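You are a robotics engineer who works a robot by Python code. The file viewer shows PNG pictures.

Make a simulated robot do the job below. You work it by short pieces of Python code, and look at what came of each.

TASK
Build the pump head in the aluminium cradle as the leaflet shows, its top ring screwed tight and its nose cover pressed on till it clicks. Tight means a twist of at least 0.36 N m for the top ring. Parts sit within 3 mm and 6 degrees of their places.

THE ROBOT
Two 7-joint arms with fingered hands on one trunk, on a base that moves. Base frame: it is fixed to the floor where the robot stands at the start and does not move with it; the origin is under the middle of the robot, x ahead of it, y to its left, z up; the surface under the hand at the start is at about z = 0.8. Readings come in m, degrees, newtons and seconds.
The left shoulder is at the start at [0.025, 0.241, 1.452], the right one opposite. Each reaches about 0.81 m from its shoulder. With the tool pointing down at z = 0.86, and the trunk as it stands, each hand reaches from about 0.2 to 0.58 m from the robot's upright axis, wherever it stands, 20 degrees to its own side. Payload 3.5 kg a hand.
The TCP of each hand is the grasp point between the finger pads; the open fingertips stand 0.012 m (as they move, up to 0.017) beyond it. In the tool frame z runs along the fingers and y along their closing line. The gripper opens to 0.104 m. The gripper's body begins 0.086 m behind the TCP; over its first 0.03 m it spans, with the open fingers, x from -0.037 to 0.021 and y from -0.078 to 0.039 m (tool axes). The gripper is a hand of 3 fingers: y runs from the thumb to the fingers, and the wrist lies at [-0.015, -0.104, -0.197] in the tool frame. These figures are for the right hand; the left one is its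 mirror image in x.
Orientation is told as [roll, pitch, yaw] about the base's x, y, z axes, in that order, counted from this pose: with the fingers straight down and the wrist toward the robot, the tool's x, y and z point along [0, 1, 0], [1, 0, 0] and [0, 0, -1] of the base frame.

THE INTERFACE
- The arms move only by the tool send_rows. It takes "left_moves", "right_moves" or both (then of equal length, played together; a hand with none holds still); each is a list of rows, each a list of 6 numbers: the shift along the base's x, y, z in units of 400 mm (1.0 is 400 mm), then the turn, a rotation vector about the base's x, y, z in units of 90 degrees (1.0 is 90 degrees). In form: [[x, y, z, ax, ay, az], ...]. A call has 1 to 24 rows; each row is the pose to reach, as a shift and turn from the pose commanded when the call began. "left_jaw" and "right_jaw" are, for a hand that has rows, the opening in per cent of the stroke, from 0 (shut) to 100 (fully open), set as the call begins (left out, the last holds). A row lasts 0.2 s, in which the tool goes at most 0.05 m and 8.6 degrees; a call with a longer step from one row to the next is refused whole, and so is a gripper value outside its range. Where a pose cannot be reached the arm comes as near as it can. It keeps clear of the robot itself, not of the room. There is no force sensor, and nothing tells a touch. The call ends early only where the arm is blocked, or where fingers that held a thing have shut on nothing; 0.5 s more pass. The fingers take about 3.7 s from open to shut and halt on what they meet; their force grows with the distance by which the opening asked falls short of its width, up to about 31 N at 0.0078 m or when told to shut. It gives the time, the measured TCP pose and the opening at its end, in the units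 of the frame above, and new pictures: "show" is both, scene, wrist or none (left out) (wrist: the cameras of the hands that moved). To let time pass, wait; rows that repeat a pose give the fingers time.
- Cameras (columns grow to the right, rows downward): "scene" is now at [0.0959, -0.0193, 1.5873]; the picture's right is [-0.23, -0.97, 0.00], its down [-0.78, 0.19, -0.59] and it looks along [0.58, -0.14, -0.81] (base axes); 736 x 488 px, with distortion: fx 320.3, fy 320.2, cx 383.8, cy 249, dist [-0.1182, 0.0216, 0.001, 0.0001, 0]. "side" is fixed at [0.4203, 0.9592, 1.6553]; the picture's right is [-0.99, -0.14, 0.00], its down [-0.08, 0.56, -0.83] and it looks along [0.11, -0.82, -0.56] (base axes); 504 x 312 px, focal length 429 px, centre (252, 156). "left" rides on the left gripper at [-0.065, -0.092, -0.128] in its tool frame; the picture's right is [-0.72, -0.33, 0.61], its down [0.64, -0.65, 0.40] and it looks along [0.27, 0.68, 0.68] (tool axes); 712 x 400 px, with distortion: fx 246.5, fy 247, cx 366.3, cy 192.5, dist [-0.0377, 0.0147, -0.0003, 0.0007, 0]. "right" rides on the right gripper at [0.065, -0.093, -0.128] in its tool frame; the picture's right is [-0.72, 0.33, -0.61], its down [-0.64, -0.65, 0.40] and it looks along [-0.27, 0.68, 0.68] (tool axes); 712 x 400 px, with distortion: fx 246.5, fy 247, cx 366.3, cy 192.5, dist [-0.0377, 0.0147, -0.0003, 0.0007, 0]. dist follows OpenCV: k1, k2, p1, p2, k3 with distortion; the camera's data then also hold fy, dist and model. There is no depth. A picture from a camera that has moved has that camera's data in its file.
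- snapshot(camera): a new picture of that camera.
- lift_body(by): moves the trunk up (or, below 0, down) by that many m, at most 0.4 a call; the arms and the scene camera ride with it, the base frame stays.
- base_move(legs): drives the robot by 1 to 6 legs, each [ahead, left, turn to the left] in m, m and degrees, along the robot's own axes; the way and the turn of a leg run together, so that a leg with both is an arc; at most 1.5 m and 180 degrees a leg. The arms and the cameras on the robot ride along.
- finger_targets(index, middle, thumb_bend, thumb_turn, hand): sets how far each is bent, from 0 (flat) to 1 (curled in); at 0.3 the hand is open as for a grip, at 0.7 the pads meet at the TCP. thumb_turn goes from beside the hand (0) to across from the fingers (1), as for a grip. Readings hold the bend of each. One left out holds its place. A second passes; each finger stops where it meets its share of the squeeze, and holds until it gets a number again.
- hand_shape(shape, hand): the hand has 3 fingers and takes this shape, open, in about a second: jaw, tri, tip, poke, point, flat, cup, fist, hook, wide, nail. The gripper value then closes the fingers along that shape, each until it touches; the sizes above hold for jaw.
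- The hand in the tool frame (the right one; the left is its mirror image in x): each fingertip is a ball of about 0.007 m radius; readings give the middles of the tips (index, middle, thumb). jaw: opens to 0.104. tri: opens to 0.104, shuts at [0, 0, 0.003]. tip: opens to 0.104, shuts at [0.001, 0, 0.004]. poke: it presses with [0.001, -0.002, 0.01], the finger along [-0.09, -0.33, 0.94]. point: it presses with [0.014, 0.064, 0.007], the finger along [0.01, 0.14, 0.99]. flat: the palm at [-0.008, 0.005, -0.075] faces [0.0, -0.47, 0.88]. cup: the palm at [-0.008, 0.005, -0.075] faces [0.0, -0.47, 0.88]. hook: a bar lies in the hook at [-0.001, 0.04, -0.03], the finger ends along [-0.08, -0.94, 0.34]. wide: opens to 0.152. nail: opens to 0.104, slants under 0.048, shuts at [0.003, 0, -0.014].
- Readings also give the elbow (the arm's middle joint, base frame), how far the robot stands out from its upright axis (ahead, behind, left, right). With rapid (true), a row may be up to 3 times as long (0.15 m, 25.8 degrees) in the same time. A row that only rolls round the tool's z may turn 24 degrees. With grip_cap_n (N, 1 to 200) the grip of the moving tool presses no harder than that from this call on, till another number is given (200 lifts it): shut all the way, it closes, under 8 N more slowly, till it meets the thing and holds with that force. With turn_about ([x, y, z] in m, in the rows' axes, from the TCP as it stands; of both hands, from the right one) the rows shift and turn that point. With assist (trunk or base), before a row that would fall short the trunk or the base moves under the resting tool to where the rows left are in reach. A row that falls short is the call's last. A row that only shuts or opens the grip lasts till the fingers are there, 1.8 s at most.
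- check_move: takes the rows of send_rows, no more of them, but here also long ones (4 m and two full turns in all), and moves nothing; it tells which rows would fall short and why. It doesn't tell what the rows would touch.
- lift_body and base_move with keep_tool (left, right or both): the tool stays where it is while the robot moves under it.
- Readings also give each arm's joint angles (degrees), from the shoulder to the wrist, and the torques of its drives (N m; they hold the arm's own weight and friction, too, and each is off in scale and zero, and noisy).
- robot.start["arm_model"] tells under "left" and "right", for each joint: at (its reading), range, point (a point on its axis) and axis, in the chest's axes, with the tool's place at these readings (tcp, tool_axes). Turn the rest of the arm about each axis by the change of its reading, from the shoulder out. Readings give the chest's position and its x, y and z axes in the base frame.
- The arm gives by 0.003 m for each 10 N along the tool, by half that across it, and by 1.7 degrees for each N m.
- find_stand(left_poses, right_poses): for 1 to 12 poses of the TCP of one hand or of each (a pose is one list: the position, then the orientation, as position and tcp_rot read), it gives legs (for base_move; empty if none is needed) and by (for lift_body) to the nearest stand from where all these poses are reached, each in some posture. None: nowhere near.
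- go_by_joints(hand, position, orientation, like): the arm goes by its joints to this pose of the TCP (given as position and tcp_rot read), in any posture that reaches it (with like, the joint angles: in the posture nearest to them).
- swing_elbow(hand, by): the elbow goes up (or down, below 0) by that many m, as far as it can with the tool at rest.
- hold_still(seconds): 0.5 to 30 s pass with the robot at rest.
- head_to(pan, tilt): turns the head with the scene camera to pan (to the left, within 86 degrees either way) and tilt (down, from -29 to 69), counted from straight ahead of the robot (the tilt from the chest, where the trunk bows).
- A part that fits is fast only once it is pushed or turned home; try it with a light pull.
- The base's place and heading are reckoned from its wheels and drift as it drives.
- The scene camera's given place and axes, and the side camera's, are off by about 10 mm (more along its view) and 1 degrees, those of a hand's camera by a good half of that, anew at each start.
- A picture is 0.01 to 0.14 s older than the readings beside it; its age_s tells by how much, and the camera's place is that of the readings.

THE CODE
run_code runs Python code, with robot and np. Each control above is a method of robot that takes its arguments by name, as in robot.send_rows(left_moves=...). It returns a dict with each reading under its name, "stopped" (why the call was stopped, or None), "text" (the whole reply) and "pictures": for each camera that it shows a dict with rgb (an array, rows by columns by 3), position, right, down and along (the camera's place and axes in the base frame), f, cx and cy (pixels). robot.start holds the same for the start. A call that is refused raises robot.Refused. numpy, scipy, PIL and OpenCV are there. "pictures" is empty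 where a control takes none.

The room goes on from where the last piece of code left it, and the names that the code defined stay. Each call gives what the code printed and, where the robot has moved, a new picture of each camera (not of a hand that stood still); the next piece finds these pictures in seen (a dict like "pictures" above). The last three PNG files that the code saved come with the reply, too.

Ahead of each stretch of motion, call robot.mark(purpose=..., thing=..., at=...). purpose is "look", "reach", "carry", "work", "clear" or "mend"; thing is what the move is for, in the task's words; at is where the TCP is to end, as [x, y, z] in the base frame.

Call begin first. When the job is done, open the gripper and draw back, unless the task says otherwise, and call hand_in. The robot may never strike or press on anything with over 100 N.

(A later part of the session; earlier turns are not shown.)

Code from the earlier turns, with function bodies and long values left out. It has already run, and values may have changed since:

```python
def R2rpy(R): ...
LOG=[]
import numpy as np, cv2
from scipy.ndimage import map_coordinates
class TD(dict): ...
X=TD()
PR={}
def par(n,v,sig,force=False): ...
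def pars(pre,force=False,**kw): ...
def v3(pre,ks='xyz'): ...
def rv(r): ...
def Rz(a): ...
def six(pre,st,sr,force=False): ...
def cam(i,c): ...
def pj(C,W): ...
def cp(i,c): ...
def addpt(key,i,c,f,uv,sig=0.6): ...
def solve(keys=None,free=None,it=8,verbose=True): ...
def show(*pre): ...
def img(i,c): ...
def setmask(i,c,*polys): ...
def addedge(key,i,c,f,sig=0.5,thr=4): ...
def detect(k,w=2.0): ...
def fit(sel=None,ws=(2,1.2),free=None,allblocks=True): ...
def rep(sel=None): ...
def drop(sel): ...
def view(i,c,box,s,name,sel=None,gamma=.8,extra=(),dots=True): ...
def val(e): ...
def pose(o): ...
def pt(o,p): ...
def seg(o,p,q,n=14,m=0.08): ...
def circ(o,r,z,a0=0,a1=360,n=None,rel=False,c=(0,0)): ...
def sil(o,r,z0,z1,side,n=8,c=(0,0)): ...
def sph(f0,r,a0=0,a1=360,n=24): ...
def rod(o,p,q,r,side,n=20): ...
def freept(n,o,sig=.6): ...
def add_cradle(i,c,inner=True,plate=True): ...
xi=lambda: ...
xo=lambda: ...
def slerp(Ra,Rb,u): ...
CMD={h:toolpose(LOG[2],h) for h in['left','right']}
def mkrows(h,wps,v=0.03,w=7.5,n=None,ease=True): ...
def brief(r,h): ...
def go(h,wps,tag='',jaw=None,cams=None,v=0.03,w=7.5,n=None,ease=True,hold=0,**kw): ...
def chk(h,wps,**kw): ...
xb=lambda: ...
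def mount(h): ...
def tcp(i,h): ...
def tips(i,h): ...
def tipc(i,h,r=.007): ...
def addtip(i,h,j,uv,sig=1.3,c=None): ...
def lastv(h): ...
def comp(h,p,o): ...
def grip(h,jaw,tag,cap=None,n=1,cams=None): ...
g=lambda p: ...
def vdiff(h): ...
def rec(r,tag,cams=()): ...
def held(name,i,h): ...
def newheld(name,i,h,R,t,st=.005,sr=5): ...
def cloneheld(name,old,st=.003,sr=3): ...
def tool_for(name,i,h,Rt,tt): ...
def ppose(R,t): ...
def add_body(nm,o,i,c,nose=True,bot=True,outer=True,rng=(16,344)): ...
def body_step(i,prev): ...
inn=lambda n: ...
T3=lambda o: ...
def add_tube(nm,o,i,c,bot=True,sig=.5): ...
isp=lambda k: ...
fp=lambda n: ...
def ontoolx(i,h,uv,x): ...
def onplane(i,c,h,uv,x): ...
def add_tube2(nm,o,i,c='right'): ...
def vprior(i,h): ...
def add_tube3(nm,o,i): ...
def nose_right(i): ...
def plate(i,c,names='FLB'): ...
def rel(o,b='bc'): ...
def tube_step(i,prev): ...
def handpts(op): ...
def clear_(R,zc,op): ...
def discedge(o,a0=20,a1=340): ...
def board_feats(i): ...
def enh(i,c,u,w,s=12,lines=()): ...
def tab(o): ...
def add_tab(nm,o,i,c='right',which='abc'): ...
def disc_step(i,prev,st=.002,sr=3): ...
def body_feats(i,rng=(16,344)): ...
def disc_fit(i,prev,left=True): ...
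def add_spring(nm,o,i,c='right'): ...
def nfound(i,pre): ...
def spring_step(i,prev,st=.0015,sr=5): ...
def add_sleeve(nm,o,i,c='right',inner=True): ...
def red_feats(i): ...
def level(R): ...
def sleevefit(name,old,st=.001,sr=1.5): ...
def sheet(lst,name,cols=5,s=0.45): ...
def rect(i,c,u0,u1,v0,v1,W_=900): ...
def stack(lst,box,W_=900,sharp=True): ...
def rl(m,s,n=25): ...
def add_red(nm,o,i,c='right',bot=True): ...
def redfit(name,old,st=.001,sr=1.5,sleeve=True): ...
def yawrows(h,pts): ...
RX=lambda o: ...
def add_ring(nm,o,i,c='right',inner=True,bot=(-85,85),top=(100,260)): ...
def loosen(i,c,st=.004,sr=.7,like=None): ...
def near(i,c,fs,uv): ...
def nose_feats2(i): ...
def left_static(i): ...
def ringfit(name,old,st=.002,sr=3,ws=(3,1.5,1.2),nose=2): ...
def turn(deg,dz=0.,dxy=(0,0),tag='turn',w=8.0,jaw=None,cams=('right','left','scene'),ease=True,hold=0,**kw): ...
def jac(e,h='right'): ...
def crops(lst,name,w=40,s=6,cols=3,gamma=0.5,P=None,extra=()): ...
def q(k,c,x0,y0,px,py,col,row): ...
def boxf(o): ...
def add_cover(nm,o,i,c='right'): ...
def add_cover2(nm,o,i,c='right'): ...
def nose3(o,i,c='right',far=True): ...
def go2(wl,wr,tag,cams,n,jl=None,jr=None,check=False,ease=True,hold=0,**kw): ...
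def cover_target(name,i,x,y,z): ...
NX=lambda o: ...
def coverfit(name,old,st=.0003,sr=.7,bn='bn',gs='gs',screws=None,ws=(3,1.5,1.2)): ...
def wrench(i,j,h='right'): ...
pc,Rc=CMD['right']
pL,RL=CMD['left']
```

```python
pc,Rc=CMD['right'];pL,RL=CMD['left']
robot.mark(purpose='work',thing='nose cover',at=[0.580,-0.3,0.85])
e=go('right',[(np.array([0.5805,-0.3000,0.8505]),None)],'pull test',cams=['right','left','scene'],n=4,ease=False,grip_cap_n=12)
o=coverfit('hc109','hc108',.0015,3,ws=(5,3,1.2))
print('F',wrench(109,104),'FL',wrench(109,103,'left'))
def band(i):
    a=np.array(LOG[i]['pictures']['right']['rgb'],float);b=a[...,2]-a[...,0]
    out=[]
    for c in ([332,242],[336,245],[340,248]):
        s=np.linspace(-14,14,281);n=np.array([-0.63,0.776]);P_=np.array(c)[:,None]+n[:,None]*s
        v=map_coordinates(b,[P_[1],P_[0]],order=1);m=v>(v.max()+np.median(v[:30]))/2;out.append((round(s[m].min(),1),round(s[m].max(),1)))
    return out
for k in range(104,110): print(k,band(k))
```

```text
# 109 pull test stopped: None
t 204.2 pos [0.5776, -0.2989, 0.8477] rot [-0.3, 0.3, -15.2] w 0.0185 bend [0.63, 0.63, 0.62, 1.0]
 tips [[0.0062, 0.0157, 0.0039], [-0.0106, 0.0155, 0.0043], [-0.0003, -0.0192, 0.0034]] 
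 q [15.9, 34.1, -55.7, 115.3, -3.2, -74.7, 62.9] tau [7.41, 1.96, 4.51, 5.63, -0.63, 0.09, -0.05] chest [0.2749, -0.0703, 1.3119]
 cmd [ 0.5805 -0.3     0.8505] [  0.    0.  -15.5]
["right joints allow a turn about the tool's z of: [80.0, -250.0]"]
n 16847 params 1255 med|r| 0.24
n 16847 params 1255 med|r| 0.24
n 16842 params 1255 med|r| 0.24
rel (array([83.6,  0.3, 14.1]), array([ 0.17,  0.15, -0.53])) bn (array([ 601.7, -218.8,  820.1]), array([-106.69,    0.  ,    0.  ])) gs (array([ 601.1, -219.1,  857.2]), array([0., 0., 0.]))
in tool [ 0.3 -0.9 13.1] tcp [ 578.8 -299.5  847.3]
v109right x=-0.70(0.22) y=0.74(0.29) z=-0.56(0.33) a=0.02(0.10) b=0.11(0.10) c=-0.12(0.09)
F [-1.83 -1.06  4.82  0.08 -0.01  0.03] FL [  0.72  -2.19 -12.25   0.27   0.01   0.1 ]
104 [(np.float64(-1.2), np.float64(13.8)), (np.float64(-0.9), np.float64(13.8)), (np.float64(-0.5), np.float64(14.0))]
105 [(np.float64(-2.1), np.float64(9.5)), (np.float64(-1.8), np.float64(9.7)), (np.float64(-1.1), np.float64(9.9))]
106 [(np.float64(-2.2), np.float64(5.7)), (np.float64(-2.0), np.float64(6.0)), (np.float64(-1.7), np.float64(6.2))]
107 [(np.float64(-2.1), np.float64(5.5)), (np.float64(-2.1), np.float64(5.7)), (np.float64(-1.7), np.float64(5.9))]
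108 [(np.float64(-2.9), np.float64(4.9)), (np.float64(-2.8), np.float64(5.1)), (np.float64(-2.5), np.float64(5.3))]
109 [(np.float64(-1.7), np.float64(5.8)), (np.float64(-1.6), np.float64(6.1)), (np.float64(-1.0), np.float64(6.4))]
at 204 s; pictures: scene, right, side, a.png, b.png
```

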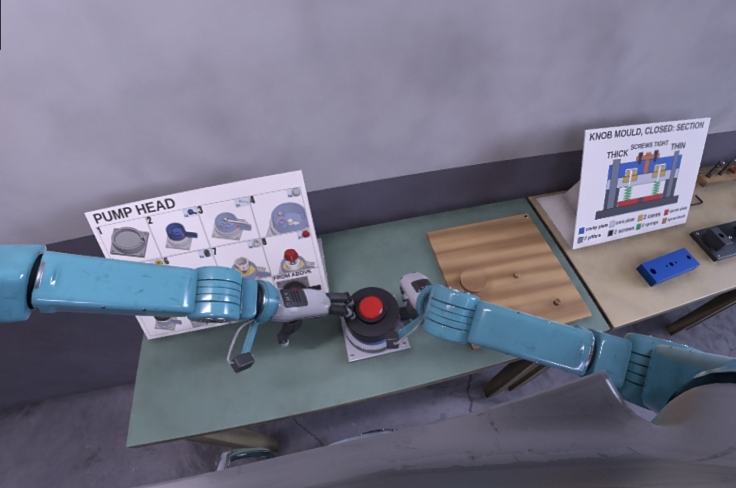

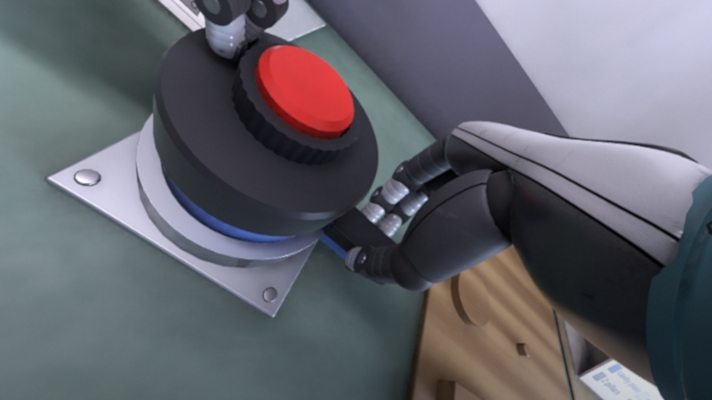

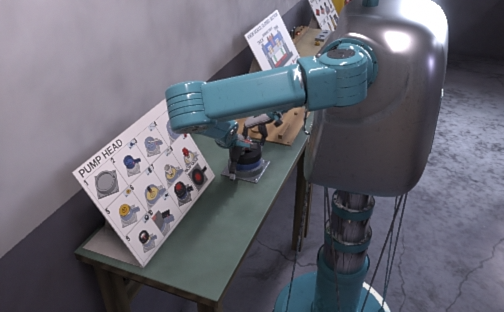

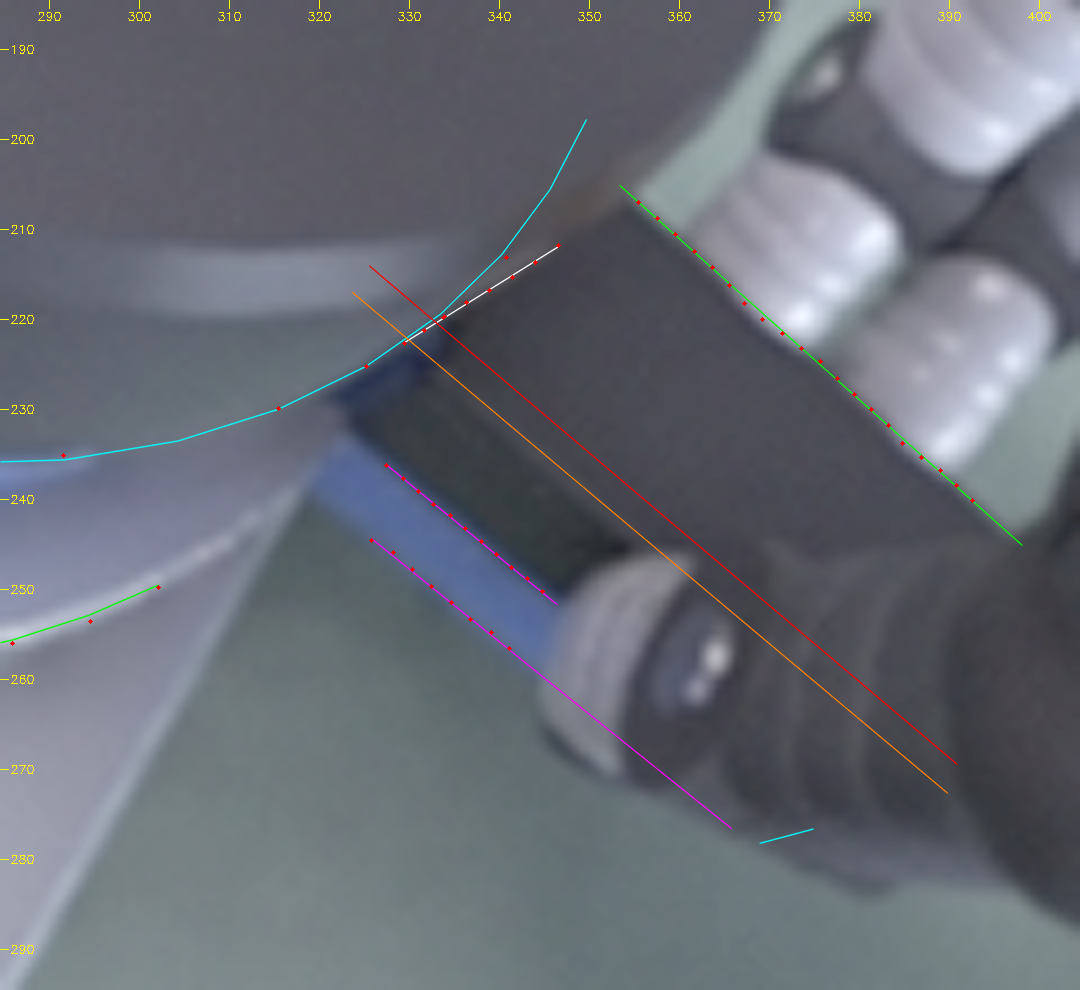

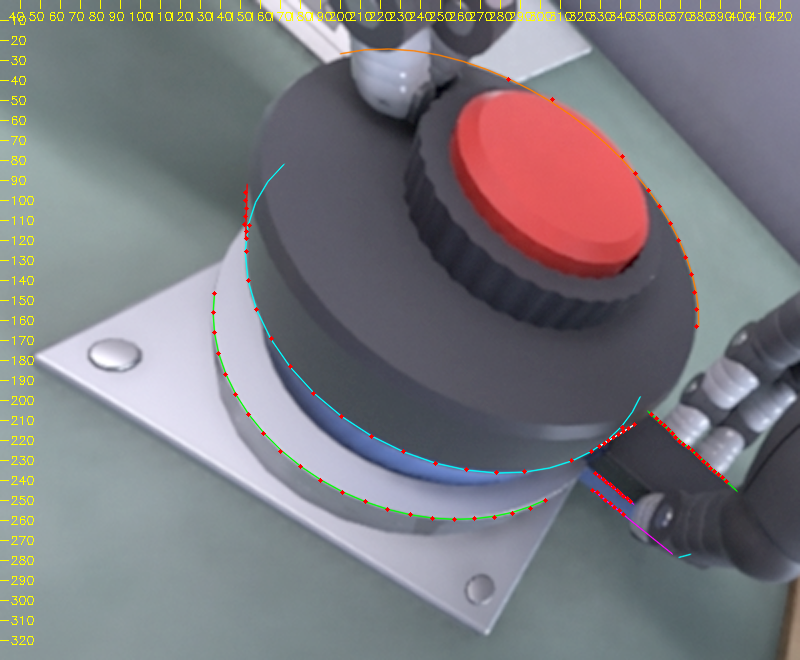

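```python
pc,Rc=CMD['right']
e=go('right',[(pc+[0.0004,0.0002,0.002],None)],'pull test 2',cams=['right','left','scene'],n=1,ease=False)
o=coverfit('hc110','hc109',.0015,3,ws=(5,3,1.2))
print('F',wrench(110,104),'FL',wrench(110,103,'left'))
for k in range(106,111): print(k,[(float(a),float(b),round(float(b-a),1)) for a,b in band(k)])
```

```text
# 110 pull test 2 stopped: None
t 204.7 pos [0.5788, -0.2986, 0.8507] rot [-0.3, 0.2, -15.2] w 0.0182 bend [0.62, 0.63, 0.62, 1.0]
 tips [[0.0062, 0.0157, 0.0039], [-0.0106, 0.0155, 0.0043], [-0.0003, -0.0192, 0.0034]] 
 q [16.0, 34.1, -55.6, 115.6, -3.2, -75.0, 62.9] tau [7.72, 2.14, 4.36, 6.56, -0.66, 0.13, 0.0] chest [0.275, -0.0702, 1.312]
 cmd [ 0.5809 -0.2998  0.8525] [  0.    0.  -15.5]
["right joints allow a turn about the tool's z of: [80.0, -250.0]"]
n 16957 params 1267 med|r| 0.24
n 16954 params 1267 med|r| 0.24
n 16948 params 1267 med|r| 0.24
rel (array([83.7, -0.1, 15.3]), array([ 0.26, -0.35, -0.98])) bn (array([ 601.9, -218.9,  820.1]), array([-106.73,    0.  ,    0.  ])) gs (array([ 601.2, -219.1,  857.3]), array([0., 0., 0.]))
in tool [ 0.3 -0.9 13.5] tcp [ 578.5 -299.5  848.8]
v110right x=-0.78(0.22) y=0.17(0.29) z=-1.18(0.33) a=0.07(0.10) b=0.12(0.10) c=-0.11(0.09)
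F [-3.35 -0.87  7.55  0.1  -0.06  0.01] FL [  0.49  -1.82 -12.     0.15  -0.01   0.09]
106 [(-2.2, 5.7, 7.9), (-2.0, 6.0, 8.0), (-1.7, 6.2, 7.9)]
107 [(-2.1, 5.5, 7.6), (-2.1, 5.7, 7.8), (-1.7, 5.9, 7.6)]
108 [(-2.9, 4.9, 7.8), (-2.8, 5.1, 7.9), (-2.5, 5.3, 7.8)]
109 [(-1.7, 5.8, 7.5), (-1.6, 6.1, 7.7), (-1.0, 6.4, 7.4)]
110 [(-1.2, 6.3, 7.5), (-1.0, 6.4, 7.4), (-0.7, 6.6, 7.3)]
at 205 s; pictures: scene, side, a.png, b.png
```

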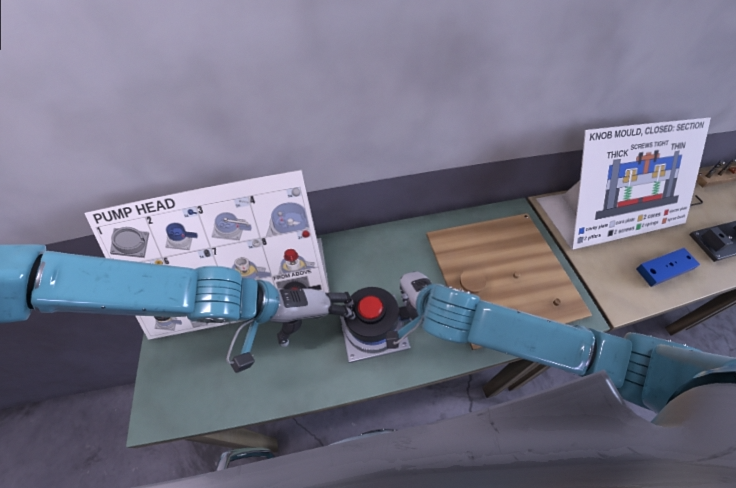

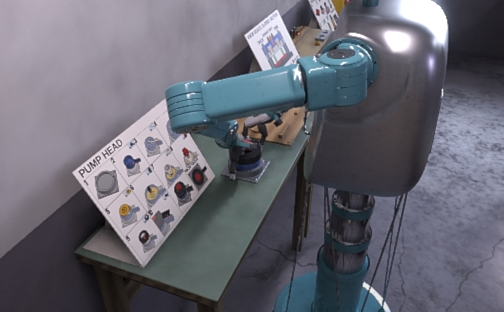

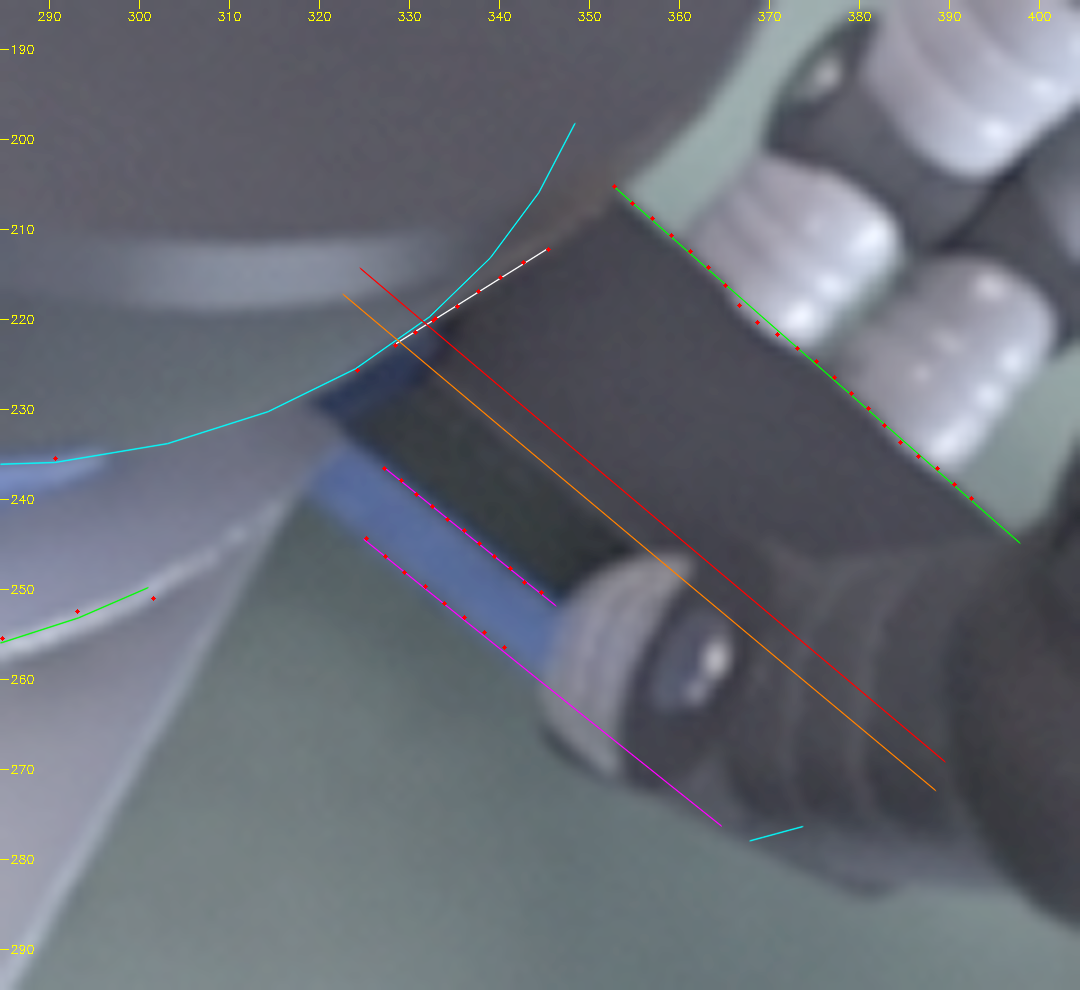

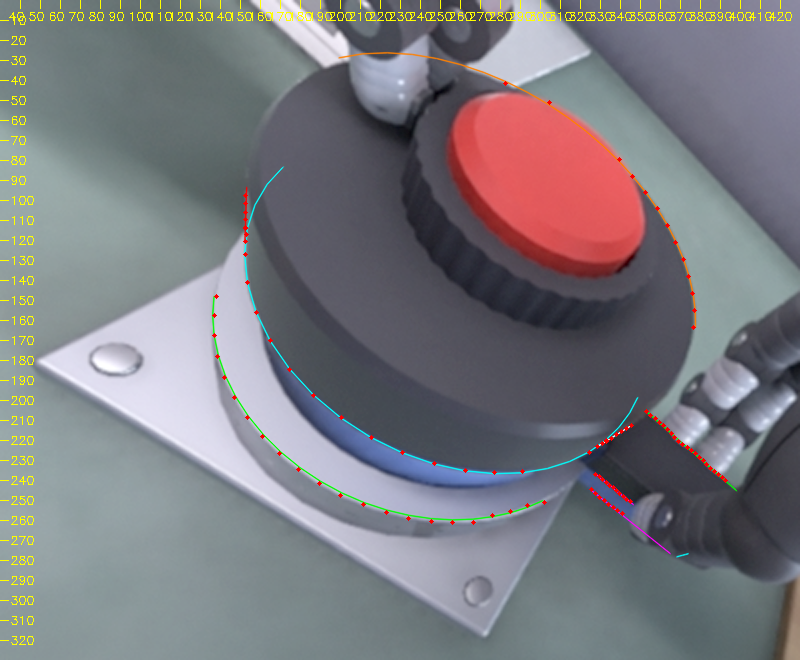

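```python
robot.mark(purpose='clear',thing='nose cover',at=[0.54,-0.45,0.96])
pc,Rc=CMD['right'];pL,RL=CMD['left']
e=go2([(pL+[0,0,0.002],None)],[(pc+[0.0003,0,-0.005],None)],'unload',[],1,ease=False)
e=grip('right',28,'release cover',cams=['right'])
pc,Rc=CMD['right'];pL,RL=CMD['left']
e=go2([(pL+[0,0.002,0.025],None),((0.60,-0.03,0.945),[0,0,-80]),((0.58,0.04,0.96),[0,0,-68])],[(pc+[-0.002,-0.006,0.028],None),((0.565,-0.37,0.935),[0,0,-13]),((0.54,-0.45,0.96),[0,0,-10])],'hands clear',['right','left','scene','side'],11,jr=66)
i=len(LOG)-1
pars('cf',x=(0,.001),y=(0,.001),z=(0,.001),c=(0,.01))
Rb,tb=pose('bn');tf=tb+Rb@[0.084,0,0.0143];X['cf.x'],X['cf.y'],X['cf.z']=tf;X['cf.c']=X['bn.c']
for k in 'xyzc': PR['cf.'+k]=(X['cf.'+k],.002)
view(i,'scene',(325,270,440,370),9,'a.png',gamma=0.6,extra=boxf('cf')+RX('gs')[:2])
view(i,'right',(100,0,400,200),4,'b.png',gamma=0.6)
view(i,'side',(200,120,300,200),10,'c.png',gamma=0.6)
```

```text
# 111 unload stopped: None
t 205.4 pos [0.6146, -0.1151, 0.8908] rot [0.2, -1.1, -92.2] w 0.1186 bend [0.26, 0.26, 0.04, 0.98]
 tips [[-0.0058, 0.0659, -0.0009], [0.0115, 0.066, -0.0003], [-0.0001, -0.0672, -0.0026]] 
 q [85.7, 29.9, -127.0, 106.9, 48.1, -17.3, 26.7] tau [13.96, -0.19, 3.89, 0.46, -0.03, -0.57, 0.0] chest [0.2746, -0.0702, 1.3121]
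 cmd [ 0.6137 -0.1125  0.8878] [  0.   0. -92.]
t 205.4 pos [0.5784, -0.2998, 0.8472] rot [-0.3, 0.0, -15.2] w 0.018 bend [0.63, 0.63, 0.61, 1.0]
 tips [[0.0062, 0.0157, 0.0039], [-0.0106, 0.0155, 0.0043], [-0.0003, -0.0192, 0.0034]] 
 q [15.9, 33.9, -55.6, 115.0, -3.4, -74.5, 62.9] tau [6.6, 1.48, 4.4, 4.67, -0.6, 0.43, 0.02] chest [0.2746, -0.0702, 1.3121]
 cmd [ 0.5812 -0.2998  0.8475] [  0.    0.  -15.5]
["left joints allow a turn about the tool's z of: [10.0, -160.0]", "right joints allow a turn about the tool's z of: [80.0, -250.0]"]
# 112 release cover stopped: None
t 207.2 pos [0.58, -0.2999, 0.846] rot [-0.2, 0.1, -15.2] w 0.0404 bend [0.53, 0.54, 0.54, 1.0]
 tips [[0.0064, 0.028, 0.0039], [-0.0116, 0.0278, 0.0042], [-0.001, -0.0288, 0.0034]] 
 q [15.8, 33.9, -55.6, 114.8, -3.4, -74.4, 62.9] tau [6.38, 1.82, 3.66, 4.22, -0.48, 0.2, -0.03] chest [0.2749, -0.0705, 1.312]
 cmd [ 0.5812 -0.2998  0.8475] [  0.    0.  -15.5]
["right joints allow a turn about the tool's z of: [80.0, -250.0]"]
# 113 hands clear stopped: None
t 209.8 pos [0.5803, 0.0383, 0.9587] rot [-0.1, -0.3, -68.1] w 0.119 bend [0.26, 0.26, 0.04, 0.98]
 tips [[-0.0058, 0.0659, -0.0009], [0.011, 0.0661, -0.0005], [-0.0001, -0.0672, -0.0026]] 
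 q [84.6, 70.8, -122.9, 140.3, 28.7, -35.5, 41.3] tau [9.81, 0.63, 4.62, 3.25, -0.09, 0.53, -0.03] chest [0.275, -0.0706, 1.3121]
 cmd [0.58 0.04 0.96] [  0.   0. -68.]
t 209.8 pos [0.538, -0.4496, 0.9592] rot [-0.1, -0.4, -10.0] w 0.0984 bend [0.32, 0.31, 0.33, 0.97]
 tips [[0.0058, 0.057, 0.0034], [-0.0106, 0.0571, 0.0045], [0.0001, -0.0582, 0.0012]] 
 q [11.0, 72.1, -36.0, 132.2, 27.2, -58.9, 56.6] tau [5.16, 7.3, 5.42, 2.53, -0.35, 0.21, 0.07] chest [0.275, -0.0706, 1.3121]
 cmd [ 0.54 -0.45  0.96] [  0.   0. -10.]
["left joints allow a turn about the tool's z of: [20.0, -10.0]", "right joints allow a turn about the tool's z of: [60.0, -230.0]"]
at 210 s; pictures: scene, right, left, side, a.png, b.png, c.png
```

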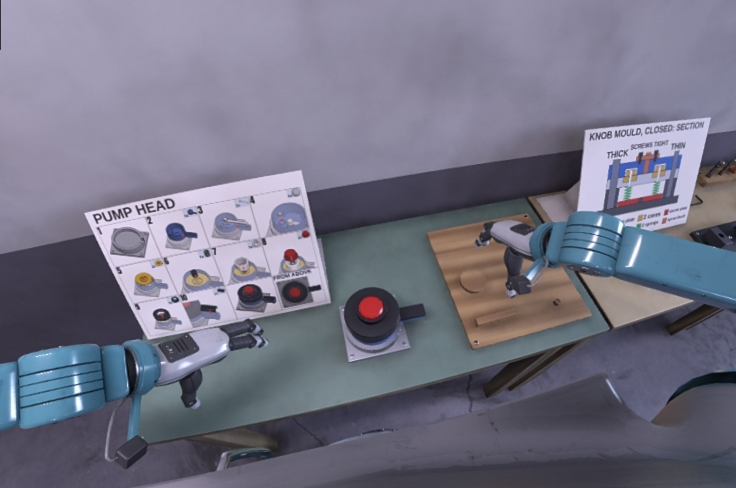

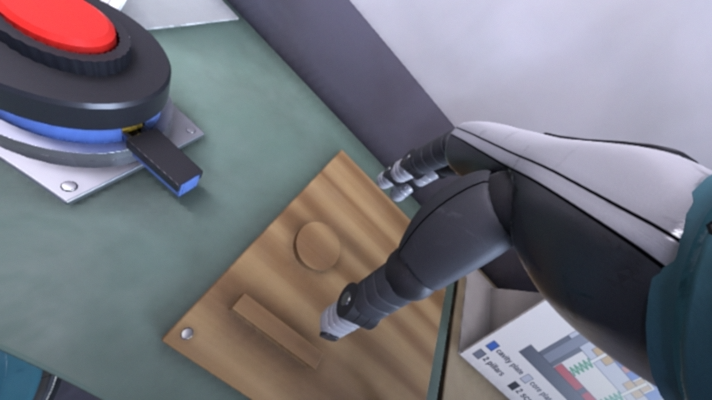

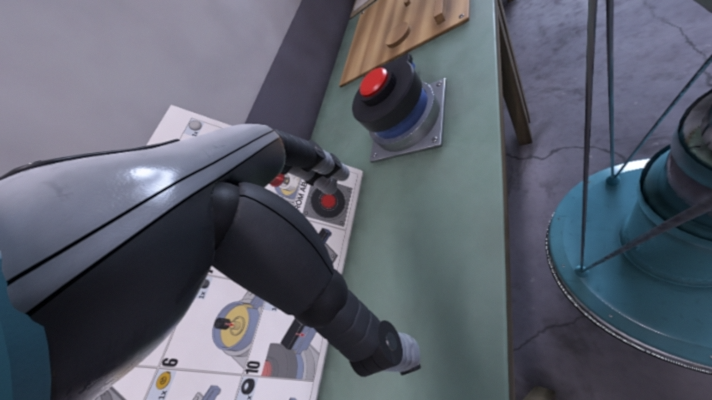

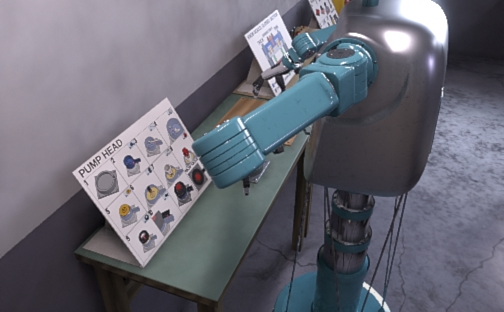

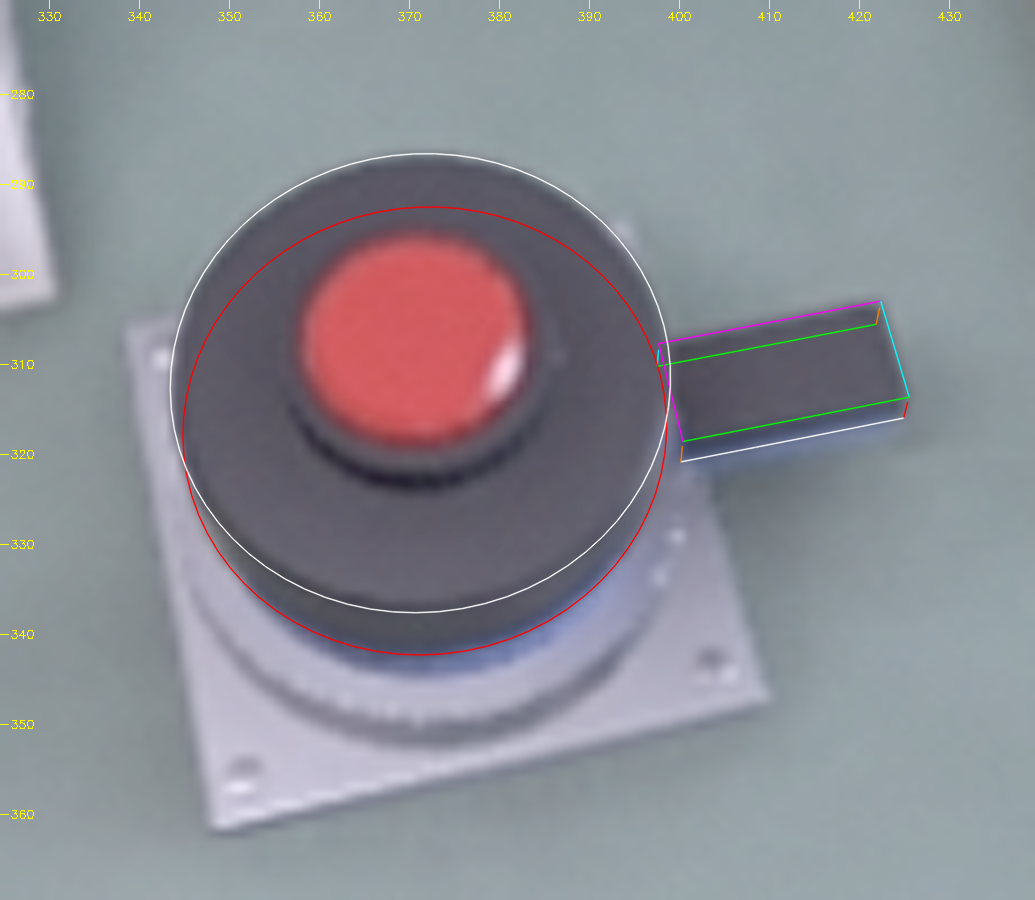

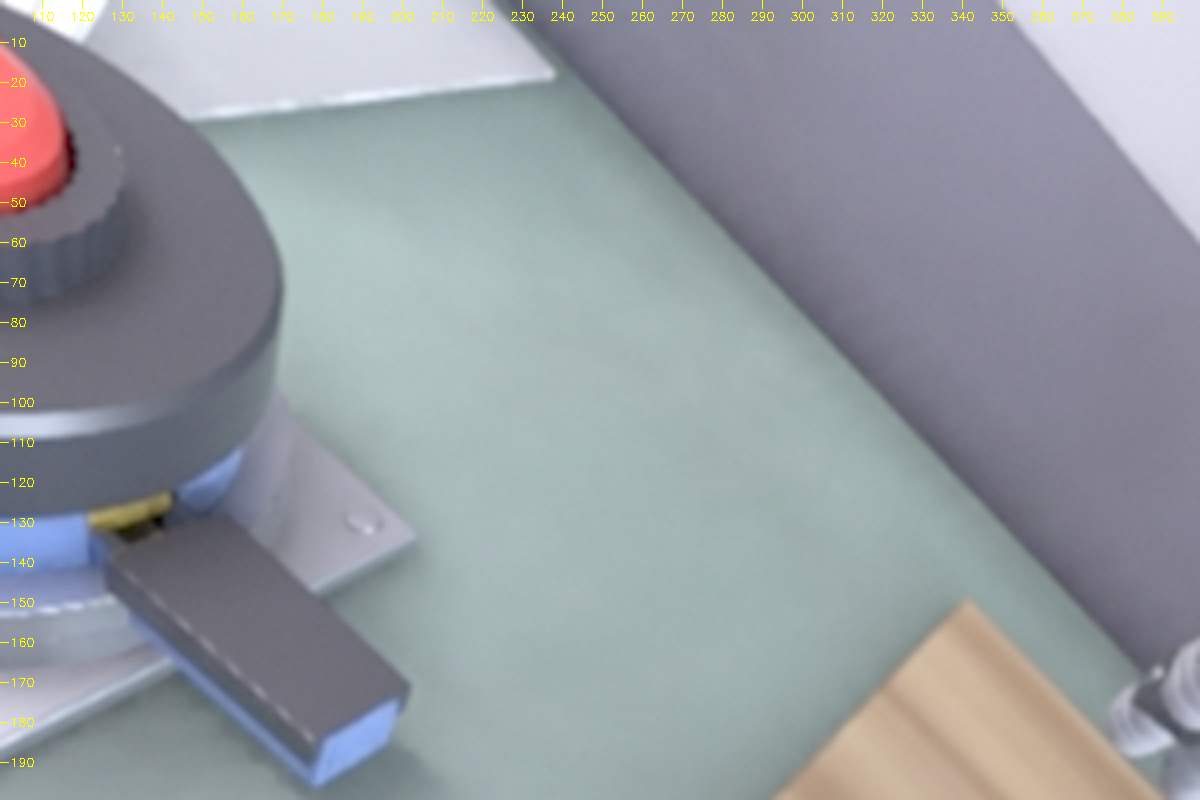

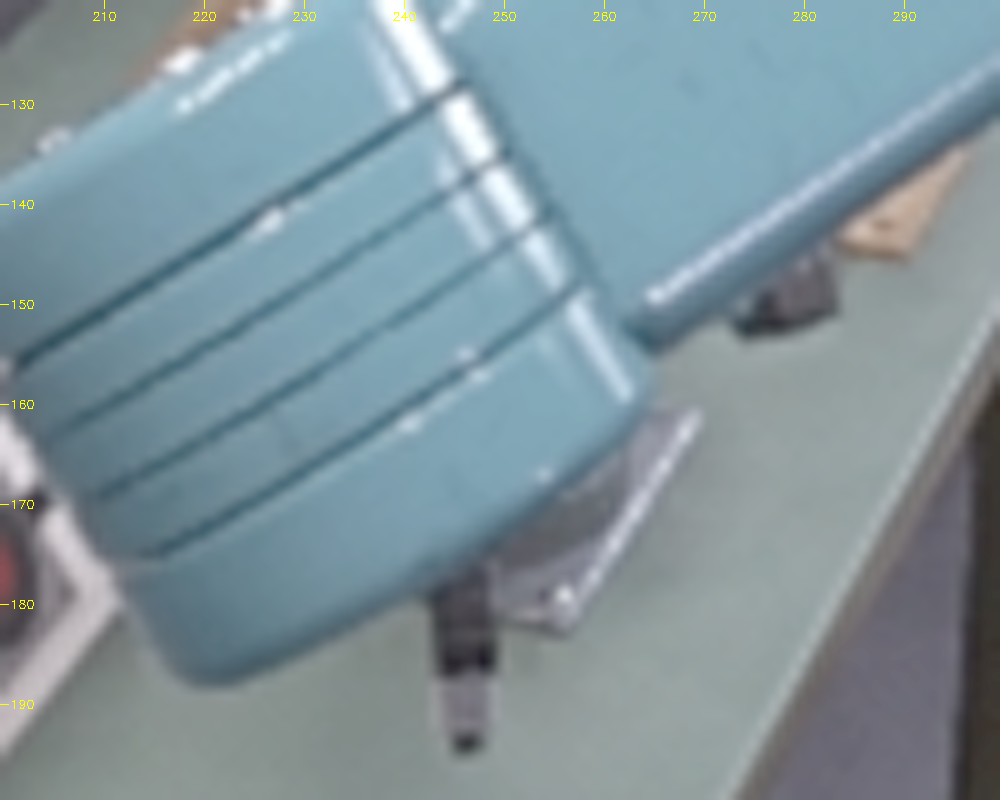

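```python
i=113
view(i,'right',(110,105,220,205),9,'a.png',gamma=0.7,extra=boxf('cf')+[seg('bn',('B.L',s+'B.nw',0),('B.L',s+'B.nw','B.nh'),4,0) for s in('','-')]+[seg('bn',('B.L','-B.nw',z),('B.L','B.nw',z),4,0) for z in(0,'B.nh')])
view(i,'left',(335,45,460,170),8,'b.png',gamma=0.7,extra=RX('gs')[:3]+[circ('cr','cr.ro','cr.h',n=72)])
print('body in cradle',rel('bn','cr'),'ring on body',rel('gs','bn'))
```

```text
body in cradle (array([-0.3,  0.7, 19.9]), array([-2.02,  0.  ,  0.  ])) ring on body (array([ 0.3, -0.6, 37.2]), array([106.73,   0.  ,   0.  ]))
at 210 s; pictures: a.png, b.png
```

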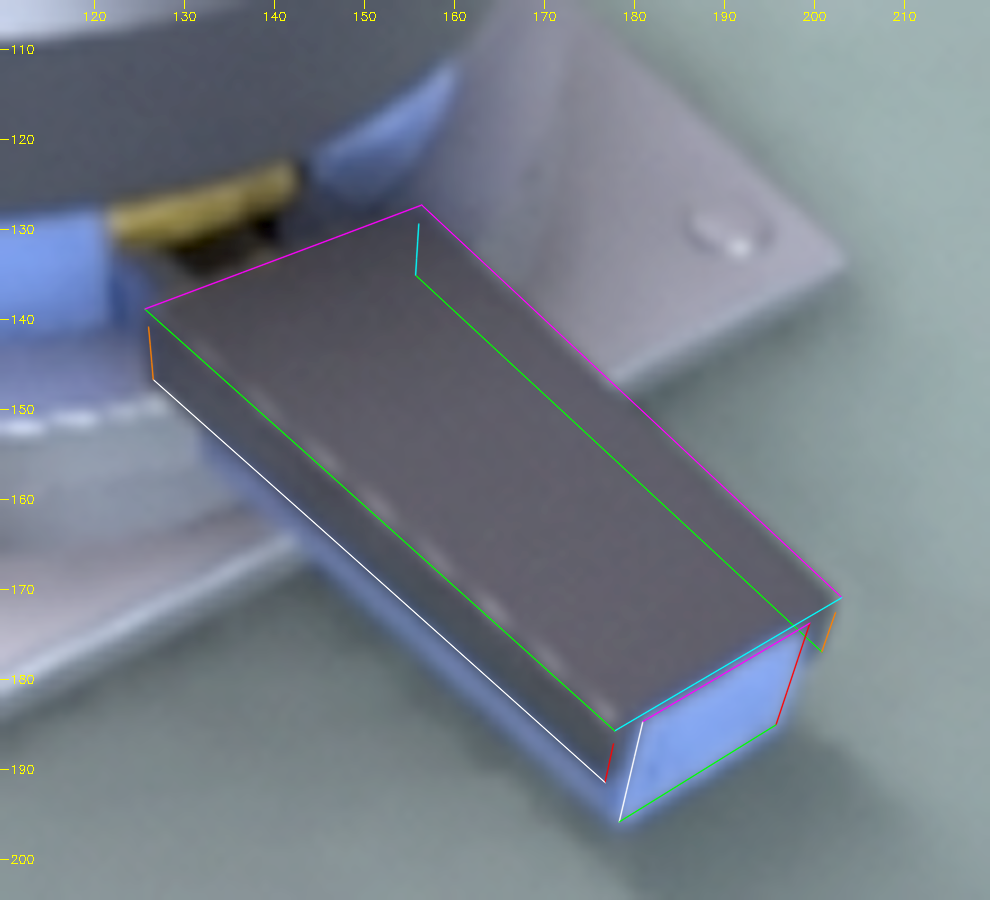

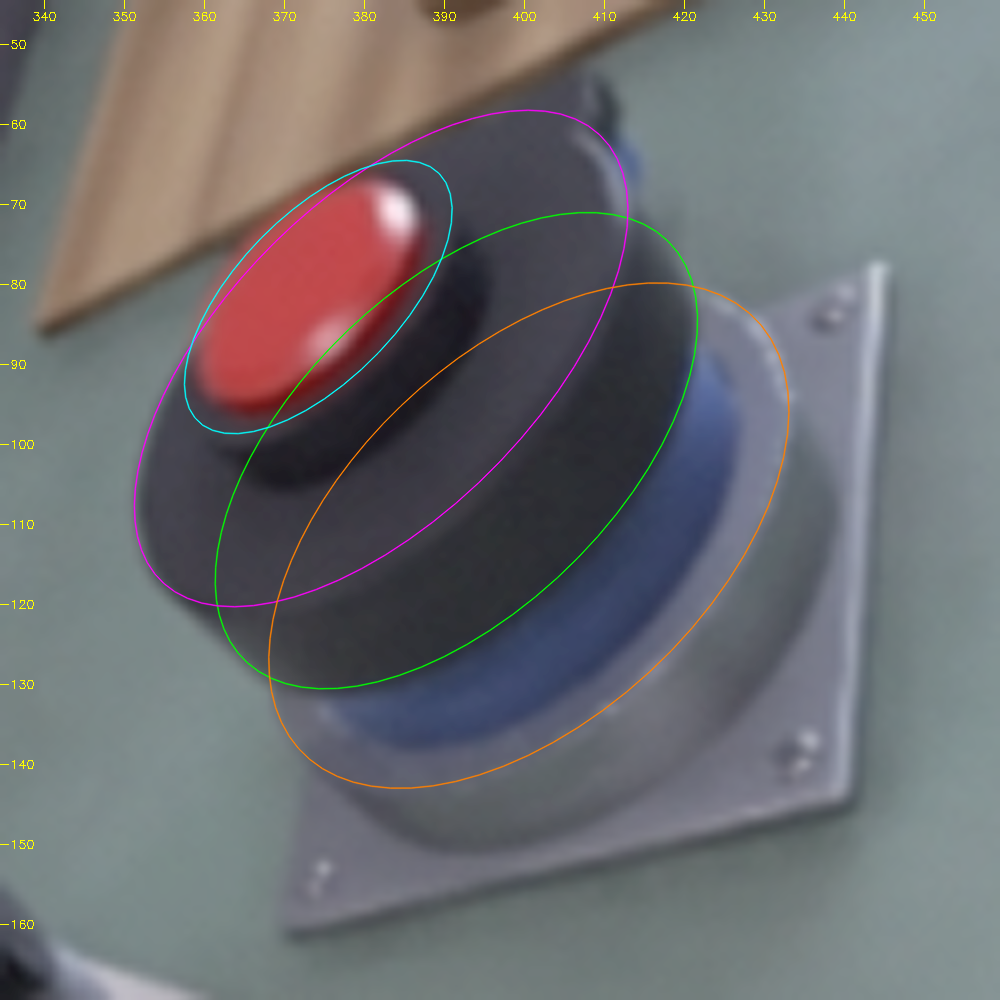

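Request:
hand_in()

```text
Handed in.
```

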